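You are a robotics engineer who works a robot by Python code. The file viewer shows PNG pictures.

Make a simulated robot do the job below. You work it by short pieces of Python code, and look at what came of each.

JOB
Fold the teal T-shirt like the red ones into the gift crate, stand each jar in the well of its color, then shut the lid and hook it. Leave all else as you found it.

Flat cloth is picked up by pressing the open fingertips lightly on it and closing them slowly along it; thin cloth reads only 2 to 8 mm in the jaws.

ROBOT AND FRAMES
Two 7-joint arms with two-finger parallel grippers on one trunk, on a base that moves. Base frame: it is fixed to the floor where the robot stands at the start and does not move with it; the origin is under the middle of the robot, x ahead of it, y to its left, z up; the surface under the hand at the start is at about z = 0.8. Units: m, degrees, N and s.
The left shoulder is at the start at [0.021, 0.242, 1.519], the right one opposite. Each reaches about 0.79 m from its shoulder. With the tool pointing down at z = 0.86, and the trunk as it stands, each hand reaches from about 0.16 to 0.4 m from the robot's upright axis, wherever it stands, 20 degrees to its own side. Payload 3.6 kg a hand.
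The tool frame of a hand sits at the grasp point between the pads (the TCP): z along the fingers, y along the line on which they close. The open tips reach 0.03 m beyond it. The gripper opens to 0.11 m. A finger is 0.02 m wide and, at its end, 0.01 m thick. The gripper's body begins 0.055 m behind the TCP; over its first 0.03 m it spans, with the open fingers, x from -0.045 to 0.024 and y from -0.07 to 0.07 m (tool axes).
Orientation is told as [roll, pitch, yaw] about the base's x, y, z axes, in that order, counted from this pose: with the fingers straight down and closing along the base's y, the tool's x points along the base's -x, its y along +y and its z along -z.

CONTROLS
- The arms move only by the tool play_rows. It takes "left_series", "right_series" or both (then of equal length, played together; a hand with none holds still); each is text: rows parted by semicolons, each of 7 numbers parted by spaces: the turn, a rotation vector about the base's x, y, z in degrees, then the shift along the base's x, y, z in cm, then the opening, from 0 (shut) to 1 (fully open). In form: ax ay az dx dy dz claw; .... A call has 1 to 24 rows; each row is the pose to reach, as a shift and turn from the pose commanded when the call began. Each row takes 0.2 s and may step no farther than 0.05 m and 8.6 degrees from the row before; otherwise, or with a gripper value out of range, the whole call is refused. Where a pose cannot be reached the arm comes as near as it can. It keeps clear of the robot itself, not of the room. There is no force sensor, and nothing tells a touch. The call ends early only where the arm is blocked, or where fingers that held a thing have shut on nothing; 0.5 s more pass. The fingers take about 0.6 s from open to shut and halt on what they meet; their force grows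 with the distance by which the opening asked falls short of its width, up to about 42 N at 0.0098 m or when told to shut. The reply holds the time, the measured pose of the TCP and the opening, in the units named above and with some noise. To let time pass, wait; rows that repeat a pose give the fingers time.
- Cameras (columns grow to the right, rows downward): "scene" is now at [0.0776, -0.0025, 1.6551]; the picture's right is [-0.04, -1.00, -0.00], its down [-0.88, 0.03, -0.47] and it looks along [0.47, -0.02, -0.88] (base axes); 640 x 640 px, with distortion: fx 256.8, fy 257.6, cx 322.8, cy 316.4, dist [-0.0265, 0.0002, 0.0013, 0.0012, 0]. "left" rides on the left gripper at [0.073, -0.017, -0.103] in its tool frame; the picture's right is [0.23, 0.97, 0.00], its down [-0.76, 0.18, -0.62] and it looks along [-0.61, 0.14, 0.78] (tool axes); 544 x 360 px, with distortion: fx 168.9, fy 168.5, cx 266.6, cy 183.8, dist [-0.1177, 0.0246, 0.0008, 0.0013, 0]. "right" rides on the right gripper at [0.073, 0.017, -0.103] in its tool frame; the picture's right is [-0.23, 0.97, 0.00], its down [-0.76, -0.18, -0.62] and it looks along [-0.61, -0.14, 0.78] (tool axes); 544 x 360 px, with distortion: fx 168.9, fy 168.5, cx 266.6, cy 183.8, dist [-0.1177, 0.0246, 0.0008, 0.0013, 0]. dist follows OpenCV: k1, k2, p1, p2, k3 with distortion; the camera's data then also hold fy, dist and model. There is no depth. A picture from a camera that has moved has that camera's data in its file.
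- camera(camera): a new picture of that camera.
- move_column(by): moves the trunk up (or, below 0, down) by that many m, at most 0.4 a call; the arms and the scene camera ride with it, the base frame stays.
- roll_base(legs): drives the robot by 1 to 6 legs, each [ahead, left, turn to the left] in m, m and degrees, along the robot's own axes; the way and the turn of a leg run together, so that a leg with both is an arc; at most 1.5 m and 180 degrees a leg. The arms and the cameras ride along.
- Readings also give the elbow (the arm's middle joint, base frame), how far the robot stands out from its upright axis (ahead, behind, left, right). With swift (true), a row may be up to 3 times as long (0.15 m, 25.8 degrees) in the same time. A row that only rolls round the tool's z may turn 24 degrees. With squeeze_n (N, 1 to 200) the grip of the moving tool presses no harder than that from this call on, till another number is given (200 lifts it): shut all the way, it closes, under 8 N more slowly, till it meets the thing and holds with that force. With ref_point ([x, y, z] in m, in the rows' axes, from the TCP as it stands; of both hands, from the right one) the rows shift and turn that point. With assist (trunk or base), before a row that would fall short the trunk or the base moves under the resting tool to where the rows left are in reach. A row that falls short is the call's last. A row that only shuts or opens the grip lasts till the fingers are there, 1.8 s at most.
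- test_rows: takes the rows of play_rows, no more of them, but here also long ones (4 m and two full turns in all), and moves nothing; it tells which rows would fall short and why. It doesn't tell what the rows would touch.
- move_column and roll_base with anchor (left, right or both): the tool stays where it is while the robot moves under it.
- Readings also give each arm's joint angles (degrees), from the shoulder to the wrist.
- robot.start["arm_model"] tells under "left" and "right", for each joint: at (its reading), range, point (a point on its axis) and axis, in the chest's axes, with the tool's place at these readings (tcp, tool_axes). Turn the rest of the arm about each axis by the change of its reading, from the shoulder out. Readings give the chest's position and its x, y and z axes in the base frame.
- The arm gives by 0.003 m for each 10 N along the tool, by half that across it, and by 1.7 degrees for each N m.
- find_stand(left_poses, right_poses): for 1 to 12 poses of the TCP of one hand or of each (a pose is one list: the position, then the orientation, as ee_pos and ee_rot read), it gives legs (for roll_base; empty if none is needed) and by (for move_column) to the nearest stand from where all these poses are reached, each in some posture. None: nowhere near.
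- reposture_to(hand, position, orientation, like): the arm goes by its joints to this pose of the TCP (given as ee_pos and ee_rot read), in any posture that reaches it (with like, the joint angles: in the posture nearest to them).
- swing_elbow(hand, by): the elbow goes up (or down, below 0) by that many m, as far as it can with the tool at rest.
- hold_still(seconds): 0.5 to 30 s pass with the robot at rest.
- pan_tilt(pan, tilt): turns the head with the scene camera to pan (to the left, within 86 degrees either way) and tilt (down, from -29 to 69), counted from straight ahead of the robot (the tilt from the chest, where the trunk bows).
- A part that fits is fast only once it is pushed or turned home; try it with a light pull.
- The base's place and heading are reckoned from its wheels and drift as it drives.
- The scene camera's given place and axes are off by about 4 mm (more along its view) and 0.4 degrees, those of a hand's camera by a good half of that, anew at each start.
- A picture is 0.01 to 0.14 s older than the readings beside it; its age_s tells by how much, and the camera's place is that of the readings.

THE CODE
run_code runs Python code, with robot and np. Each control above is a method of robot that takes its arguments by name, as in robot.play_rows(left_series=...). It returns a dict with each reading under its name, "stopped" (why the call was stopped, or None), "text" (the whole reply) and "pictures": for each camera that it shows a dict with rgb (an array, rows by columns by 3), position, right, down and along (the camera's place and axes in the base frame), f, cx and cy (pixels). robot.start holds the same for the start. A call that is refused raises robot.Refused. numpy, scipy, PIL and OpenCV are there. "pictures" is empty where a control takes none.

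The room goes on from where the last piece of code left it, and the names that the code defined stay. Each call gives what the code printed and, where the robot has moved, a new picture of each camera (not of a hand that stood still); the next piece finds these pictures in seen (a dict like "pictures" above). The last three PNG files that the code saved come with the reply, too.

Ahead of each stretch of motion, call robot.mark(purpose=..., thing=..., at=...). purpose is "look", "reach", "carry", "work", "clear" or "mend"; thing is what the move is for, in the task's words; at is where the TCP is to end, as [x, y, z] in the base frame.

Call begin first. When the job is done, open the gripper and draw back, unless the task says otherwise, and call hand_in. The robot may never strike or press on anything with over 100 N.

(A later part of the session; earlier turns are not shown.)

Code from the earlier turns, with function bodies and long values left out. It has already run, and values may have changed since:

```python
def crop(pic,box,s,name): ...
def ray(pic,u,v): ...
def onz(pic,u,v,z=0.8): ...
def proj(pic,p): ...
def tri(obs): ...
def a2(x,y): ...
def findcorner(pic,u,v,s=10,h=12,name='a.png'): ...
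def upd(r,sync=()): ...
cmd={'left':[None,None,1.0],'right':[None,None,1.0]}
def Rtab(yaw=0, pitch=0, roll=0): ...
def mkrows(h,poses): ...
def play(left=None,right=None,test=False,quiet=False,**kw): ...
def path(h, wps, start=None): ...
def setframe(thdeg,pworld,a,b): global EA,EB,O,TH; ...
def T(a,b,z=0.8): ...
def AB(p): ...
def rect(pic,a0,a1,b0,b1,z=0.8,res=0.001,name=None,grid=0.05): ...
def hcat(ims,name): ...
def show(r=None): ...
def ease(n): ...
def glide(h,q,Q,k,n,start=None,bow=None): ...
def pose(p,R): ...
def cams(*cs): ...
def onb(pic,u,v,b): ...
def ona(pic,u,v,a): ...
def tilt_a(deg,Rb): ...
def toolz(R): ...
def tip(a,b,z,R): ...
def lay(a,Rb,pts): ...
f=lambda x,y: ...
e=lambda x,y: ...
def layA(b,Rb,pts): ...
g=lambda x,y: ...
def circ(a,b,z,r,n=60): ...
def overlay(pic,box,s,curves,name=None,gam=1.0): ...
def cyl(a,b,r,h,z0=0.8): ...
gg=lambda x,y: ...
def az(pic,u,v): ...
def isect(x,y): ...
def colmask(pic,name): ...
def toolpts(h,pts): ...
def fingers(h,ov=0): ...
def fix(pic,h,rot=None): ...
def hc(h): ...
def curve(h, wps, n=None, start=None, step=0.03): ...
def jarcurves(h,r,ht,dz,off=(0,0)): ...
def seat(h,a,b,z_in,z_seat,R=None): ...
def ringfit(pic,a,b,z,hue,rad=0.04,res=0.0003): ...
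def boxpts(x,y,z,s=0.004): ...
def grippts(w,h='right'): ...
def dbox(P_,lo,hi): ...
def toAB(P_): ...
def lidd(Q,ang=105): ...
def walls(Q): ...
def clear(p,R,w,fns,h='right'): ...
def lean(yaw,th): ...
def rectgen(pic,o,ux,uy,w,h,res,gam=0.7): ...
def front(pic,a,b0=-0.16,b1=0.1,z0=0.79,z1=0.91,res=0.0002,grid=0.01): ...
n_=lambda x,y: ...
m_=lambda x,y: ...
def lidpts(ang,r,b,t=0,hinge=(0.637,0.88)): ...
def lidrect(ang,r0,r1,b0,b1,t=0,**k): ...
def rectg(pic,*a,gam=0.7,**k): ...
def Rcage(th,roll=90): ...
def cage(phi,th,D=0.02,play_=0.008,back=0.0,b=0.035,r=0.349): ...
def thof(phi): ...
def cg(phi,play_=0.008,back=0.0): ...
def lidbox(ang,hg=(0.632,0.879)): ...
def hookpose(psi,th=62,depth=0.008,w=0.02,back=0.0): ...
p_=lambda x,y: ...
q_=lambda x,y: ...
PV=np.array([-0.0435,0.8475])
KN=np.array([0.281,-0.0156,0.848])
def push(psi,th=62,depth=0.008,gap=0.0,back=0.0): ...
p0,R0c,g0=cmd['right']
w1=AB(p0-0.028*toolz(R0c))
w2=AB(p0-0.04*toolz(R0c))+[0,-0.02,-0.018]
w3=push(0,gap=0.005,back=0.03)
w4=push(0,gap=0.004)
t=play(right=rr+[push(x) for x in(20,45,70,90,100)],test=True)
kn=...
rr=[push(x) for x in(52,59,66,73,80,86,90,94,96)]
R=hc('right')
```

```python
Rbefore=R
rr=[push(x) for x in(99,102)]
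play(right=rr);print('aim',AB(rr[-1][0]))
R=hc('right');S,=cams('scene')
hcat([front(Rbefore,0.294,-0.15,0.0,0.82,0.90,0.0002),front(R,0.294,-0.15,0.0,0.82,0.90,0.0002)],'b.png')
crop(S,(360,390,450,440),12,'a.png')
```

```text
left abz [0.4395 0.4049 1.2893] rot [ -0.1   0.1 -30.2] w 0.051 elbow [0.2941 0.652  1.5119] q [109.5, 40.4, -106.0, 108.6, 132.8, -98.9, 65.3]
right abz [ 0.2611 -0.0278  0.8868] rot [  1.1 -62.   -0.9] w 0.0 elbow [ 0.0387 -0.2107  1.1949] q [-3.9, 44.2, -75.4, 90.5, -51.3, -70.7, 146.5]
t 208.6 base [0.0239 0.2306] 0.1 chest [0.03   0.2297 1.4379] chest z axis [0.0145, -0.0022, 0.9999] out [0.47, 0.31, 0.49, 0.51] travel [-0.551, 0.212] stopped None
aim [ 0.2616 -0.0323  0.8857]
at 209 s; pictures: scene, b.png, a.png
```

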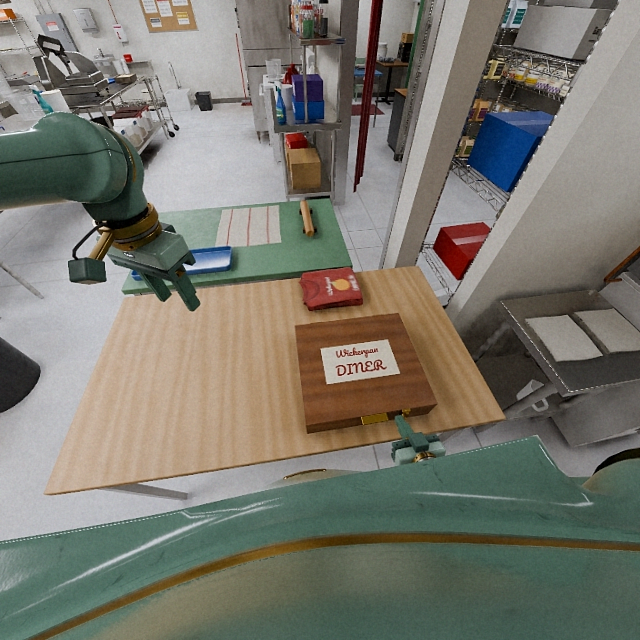

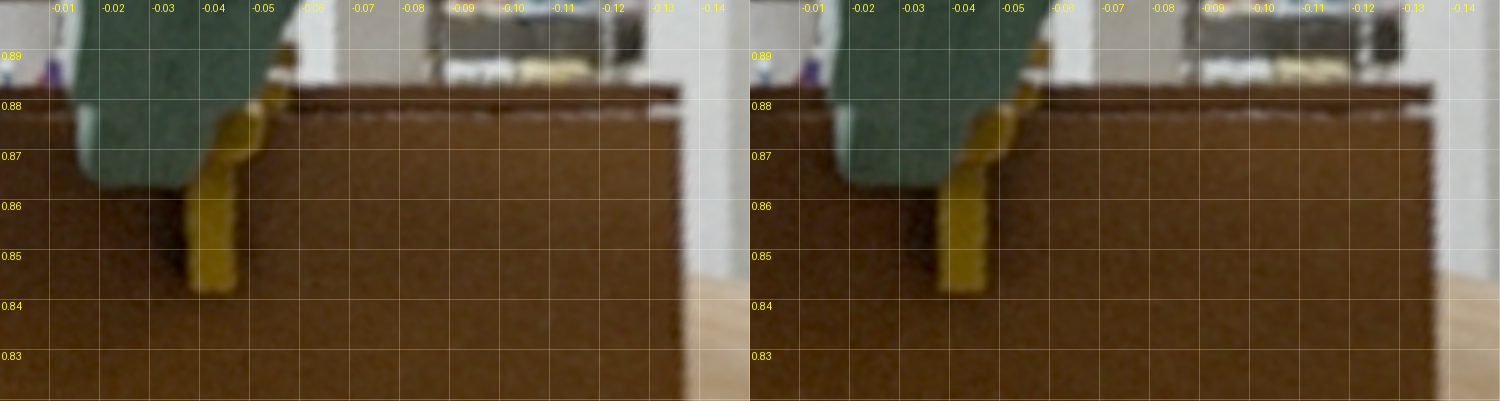

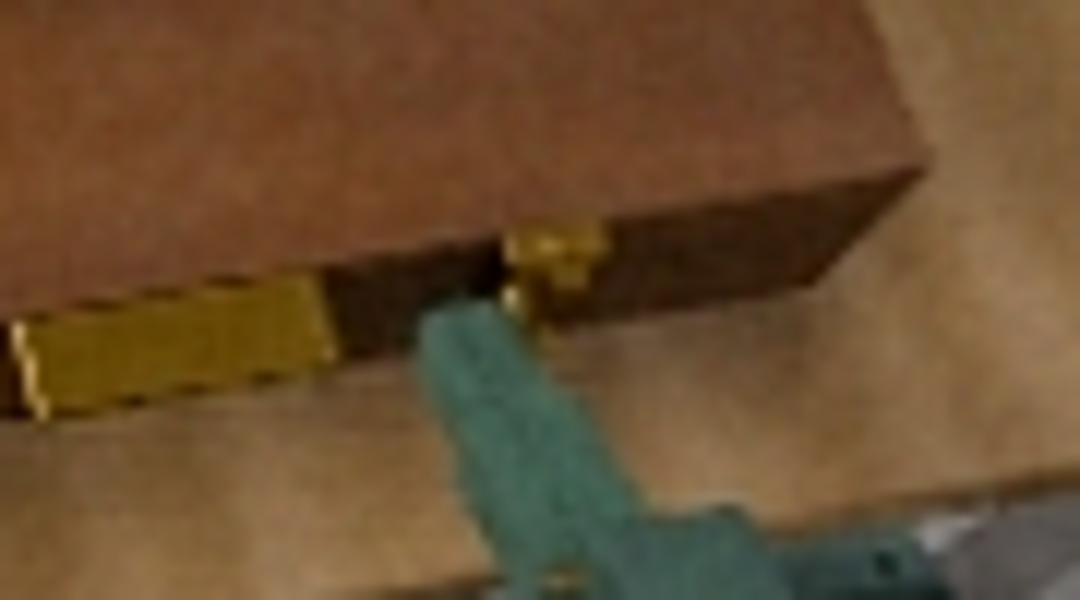

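```python
robot.mark(purpose="clear",thing="hook",at=list(T(0.235,-0.03,0.96)))
x1=push(90,gap=0.004);x2=push(90,gap=0.006,back=0.025)
rr=[x1]+curve('right',[(*AB(x2[0]),x2[1],0.0),(0.228,-0.026,0.925,Rcage(55,0),0.3),(0.232,-0.04,0.965,Rcage(45,0),1.0)],n=9,start=x1)
t=play(right=rr,test=True)
if 'every row' in t['text']:
    lft=path('left',[(None,None,1.0,len(rr))])
    play(left=lft,right=rr)
    R=hc('right');S,=cams('scene')
    front(R,0.294,-0.16,0.10,0.79,0.91,0.0002).save('b.png')
    crop(S,(270,250,480,460),5,'a.png')
```

```text
every row is in reach
left abz [0.4395 0.4046 1.2889] rot [ -0.1   0.2 -30.2] w 0.1101 elbow [0.293 0.653 1.512] q [109.5, 40.6, -106.0, 108.6, 132.8, -99.0, 65.1]
right abz [ 0.2321 -0.0395  0.9656] rot [ -0.2 -44.9   0.3] w 0.1101 elbow [ 0.0393 -0.2731  1.2619] q [-5.8, 61.0, -72.7, 122.2, -21.7, -72.6, 122.8]
t 211.8 base [0.0238 0.2305] 0.1 chest [0.0306 0.2282 1.438 ] chest z axis [0.0145, -0.0032, 0.9999] out [0.47, 0.31, 0.49, 0.57] travel [-0.551, 0.212] stopped None
at 212 s; pictures: scene, right, left, b.png, a.png
```

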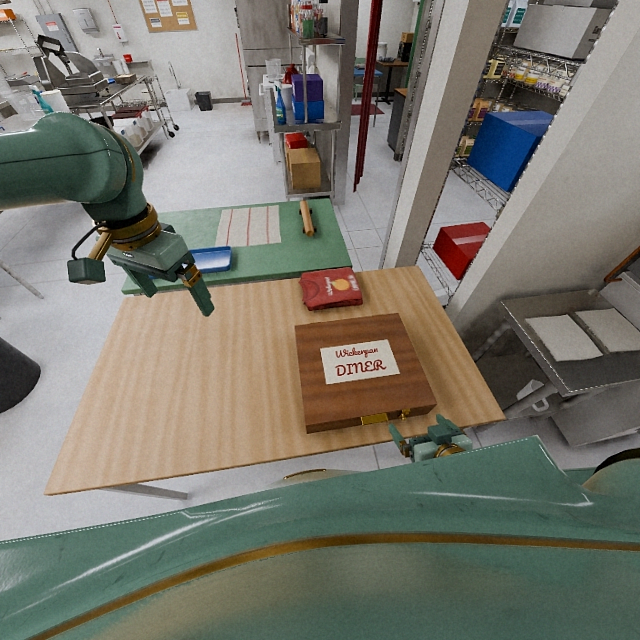

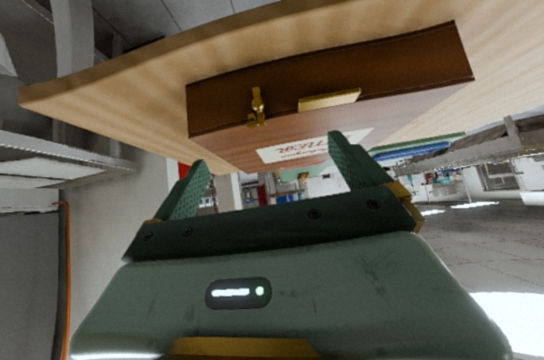

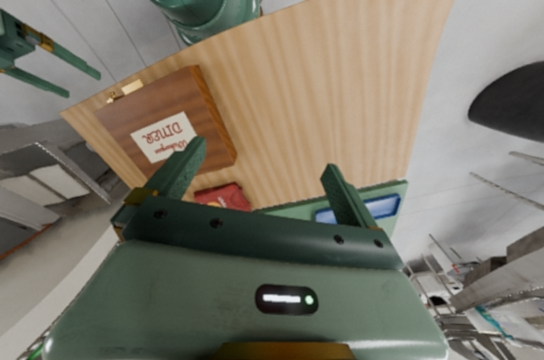

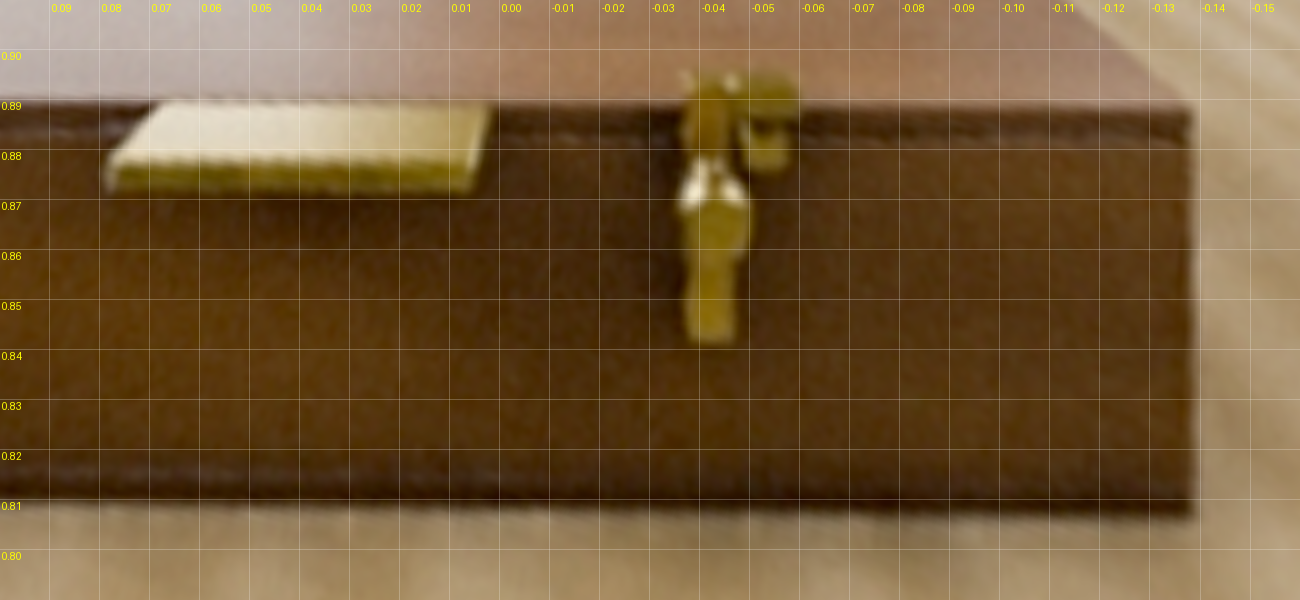

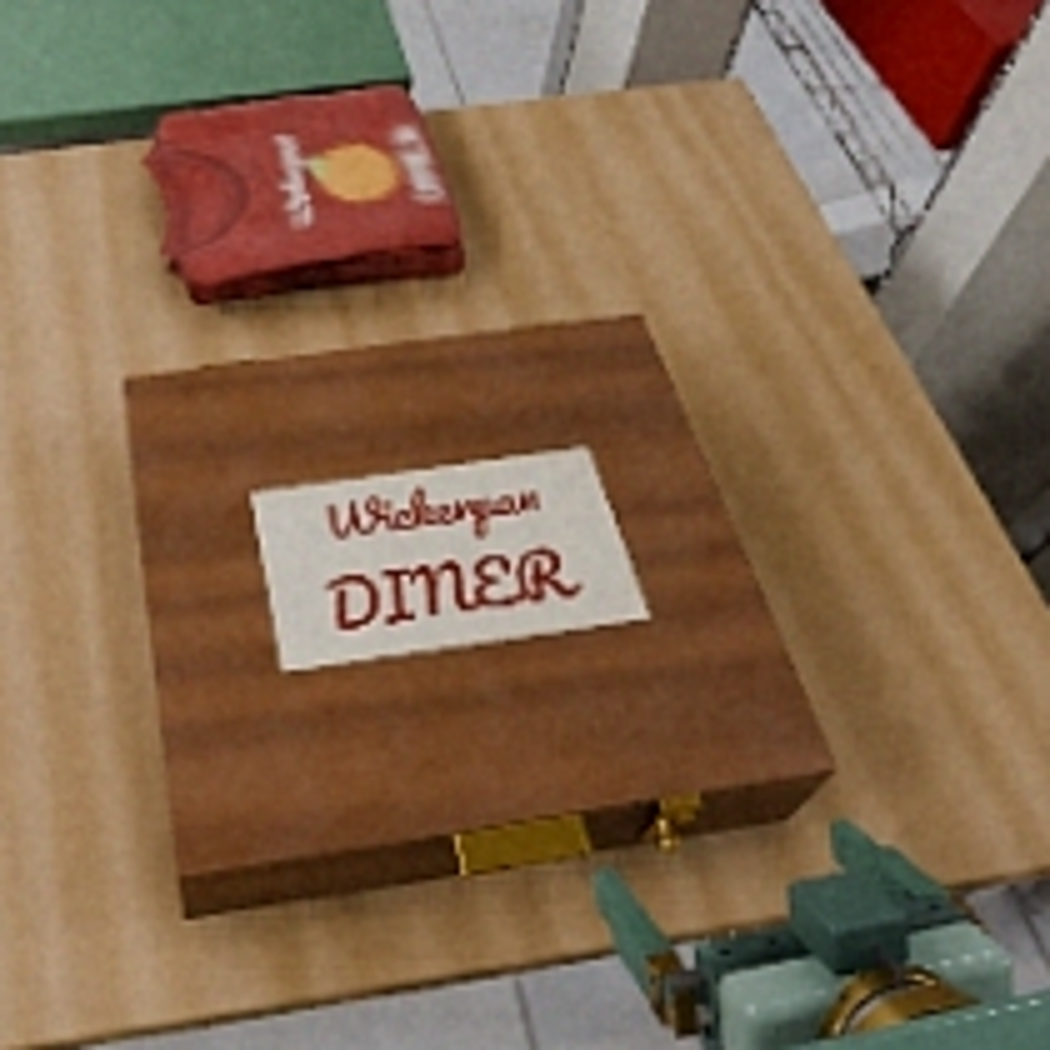

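Request:
hand_in()

```text
Handed in.
```

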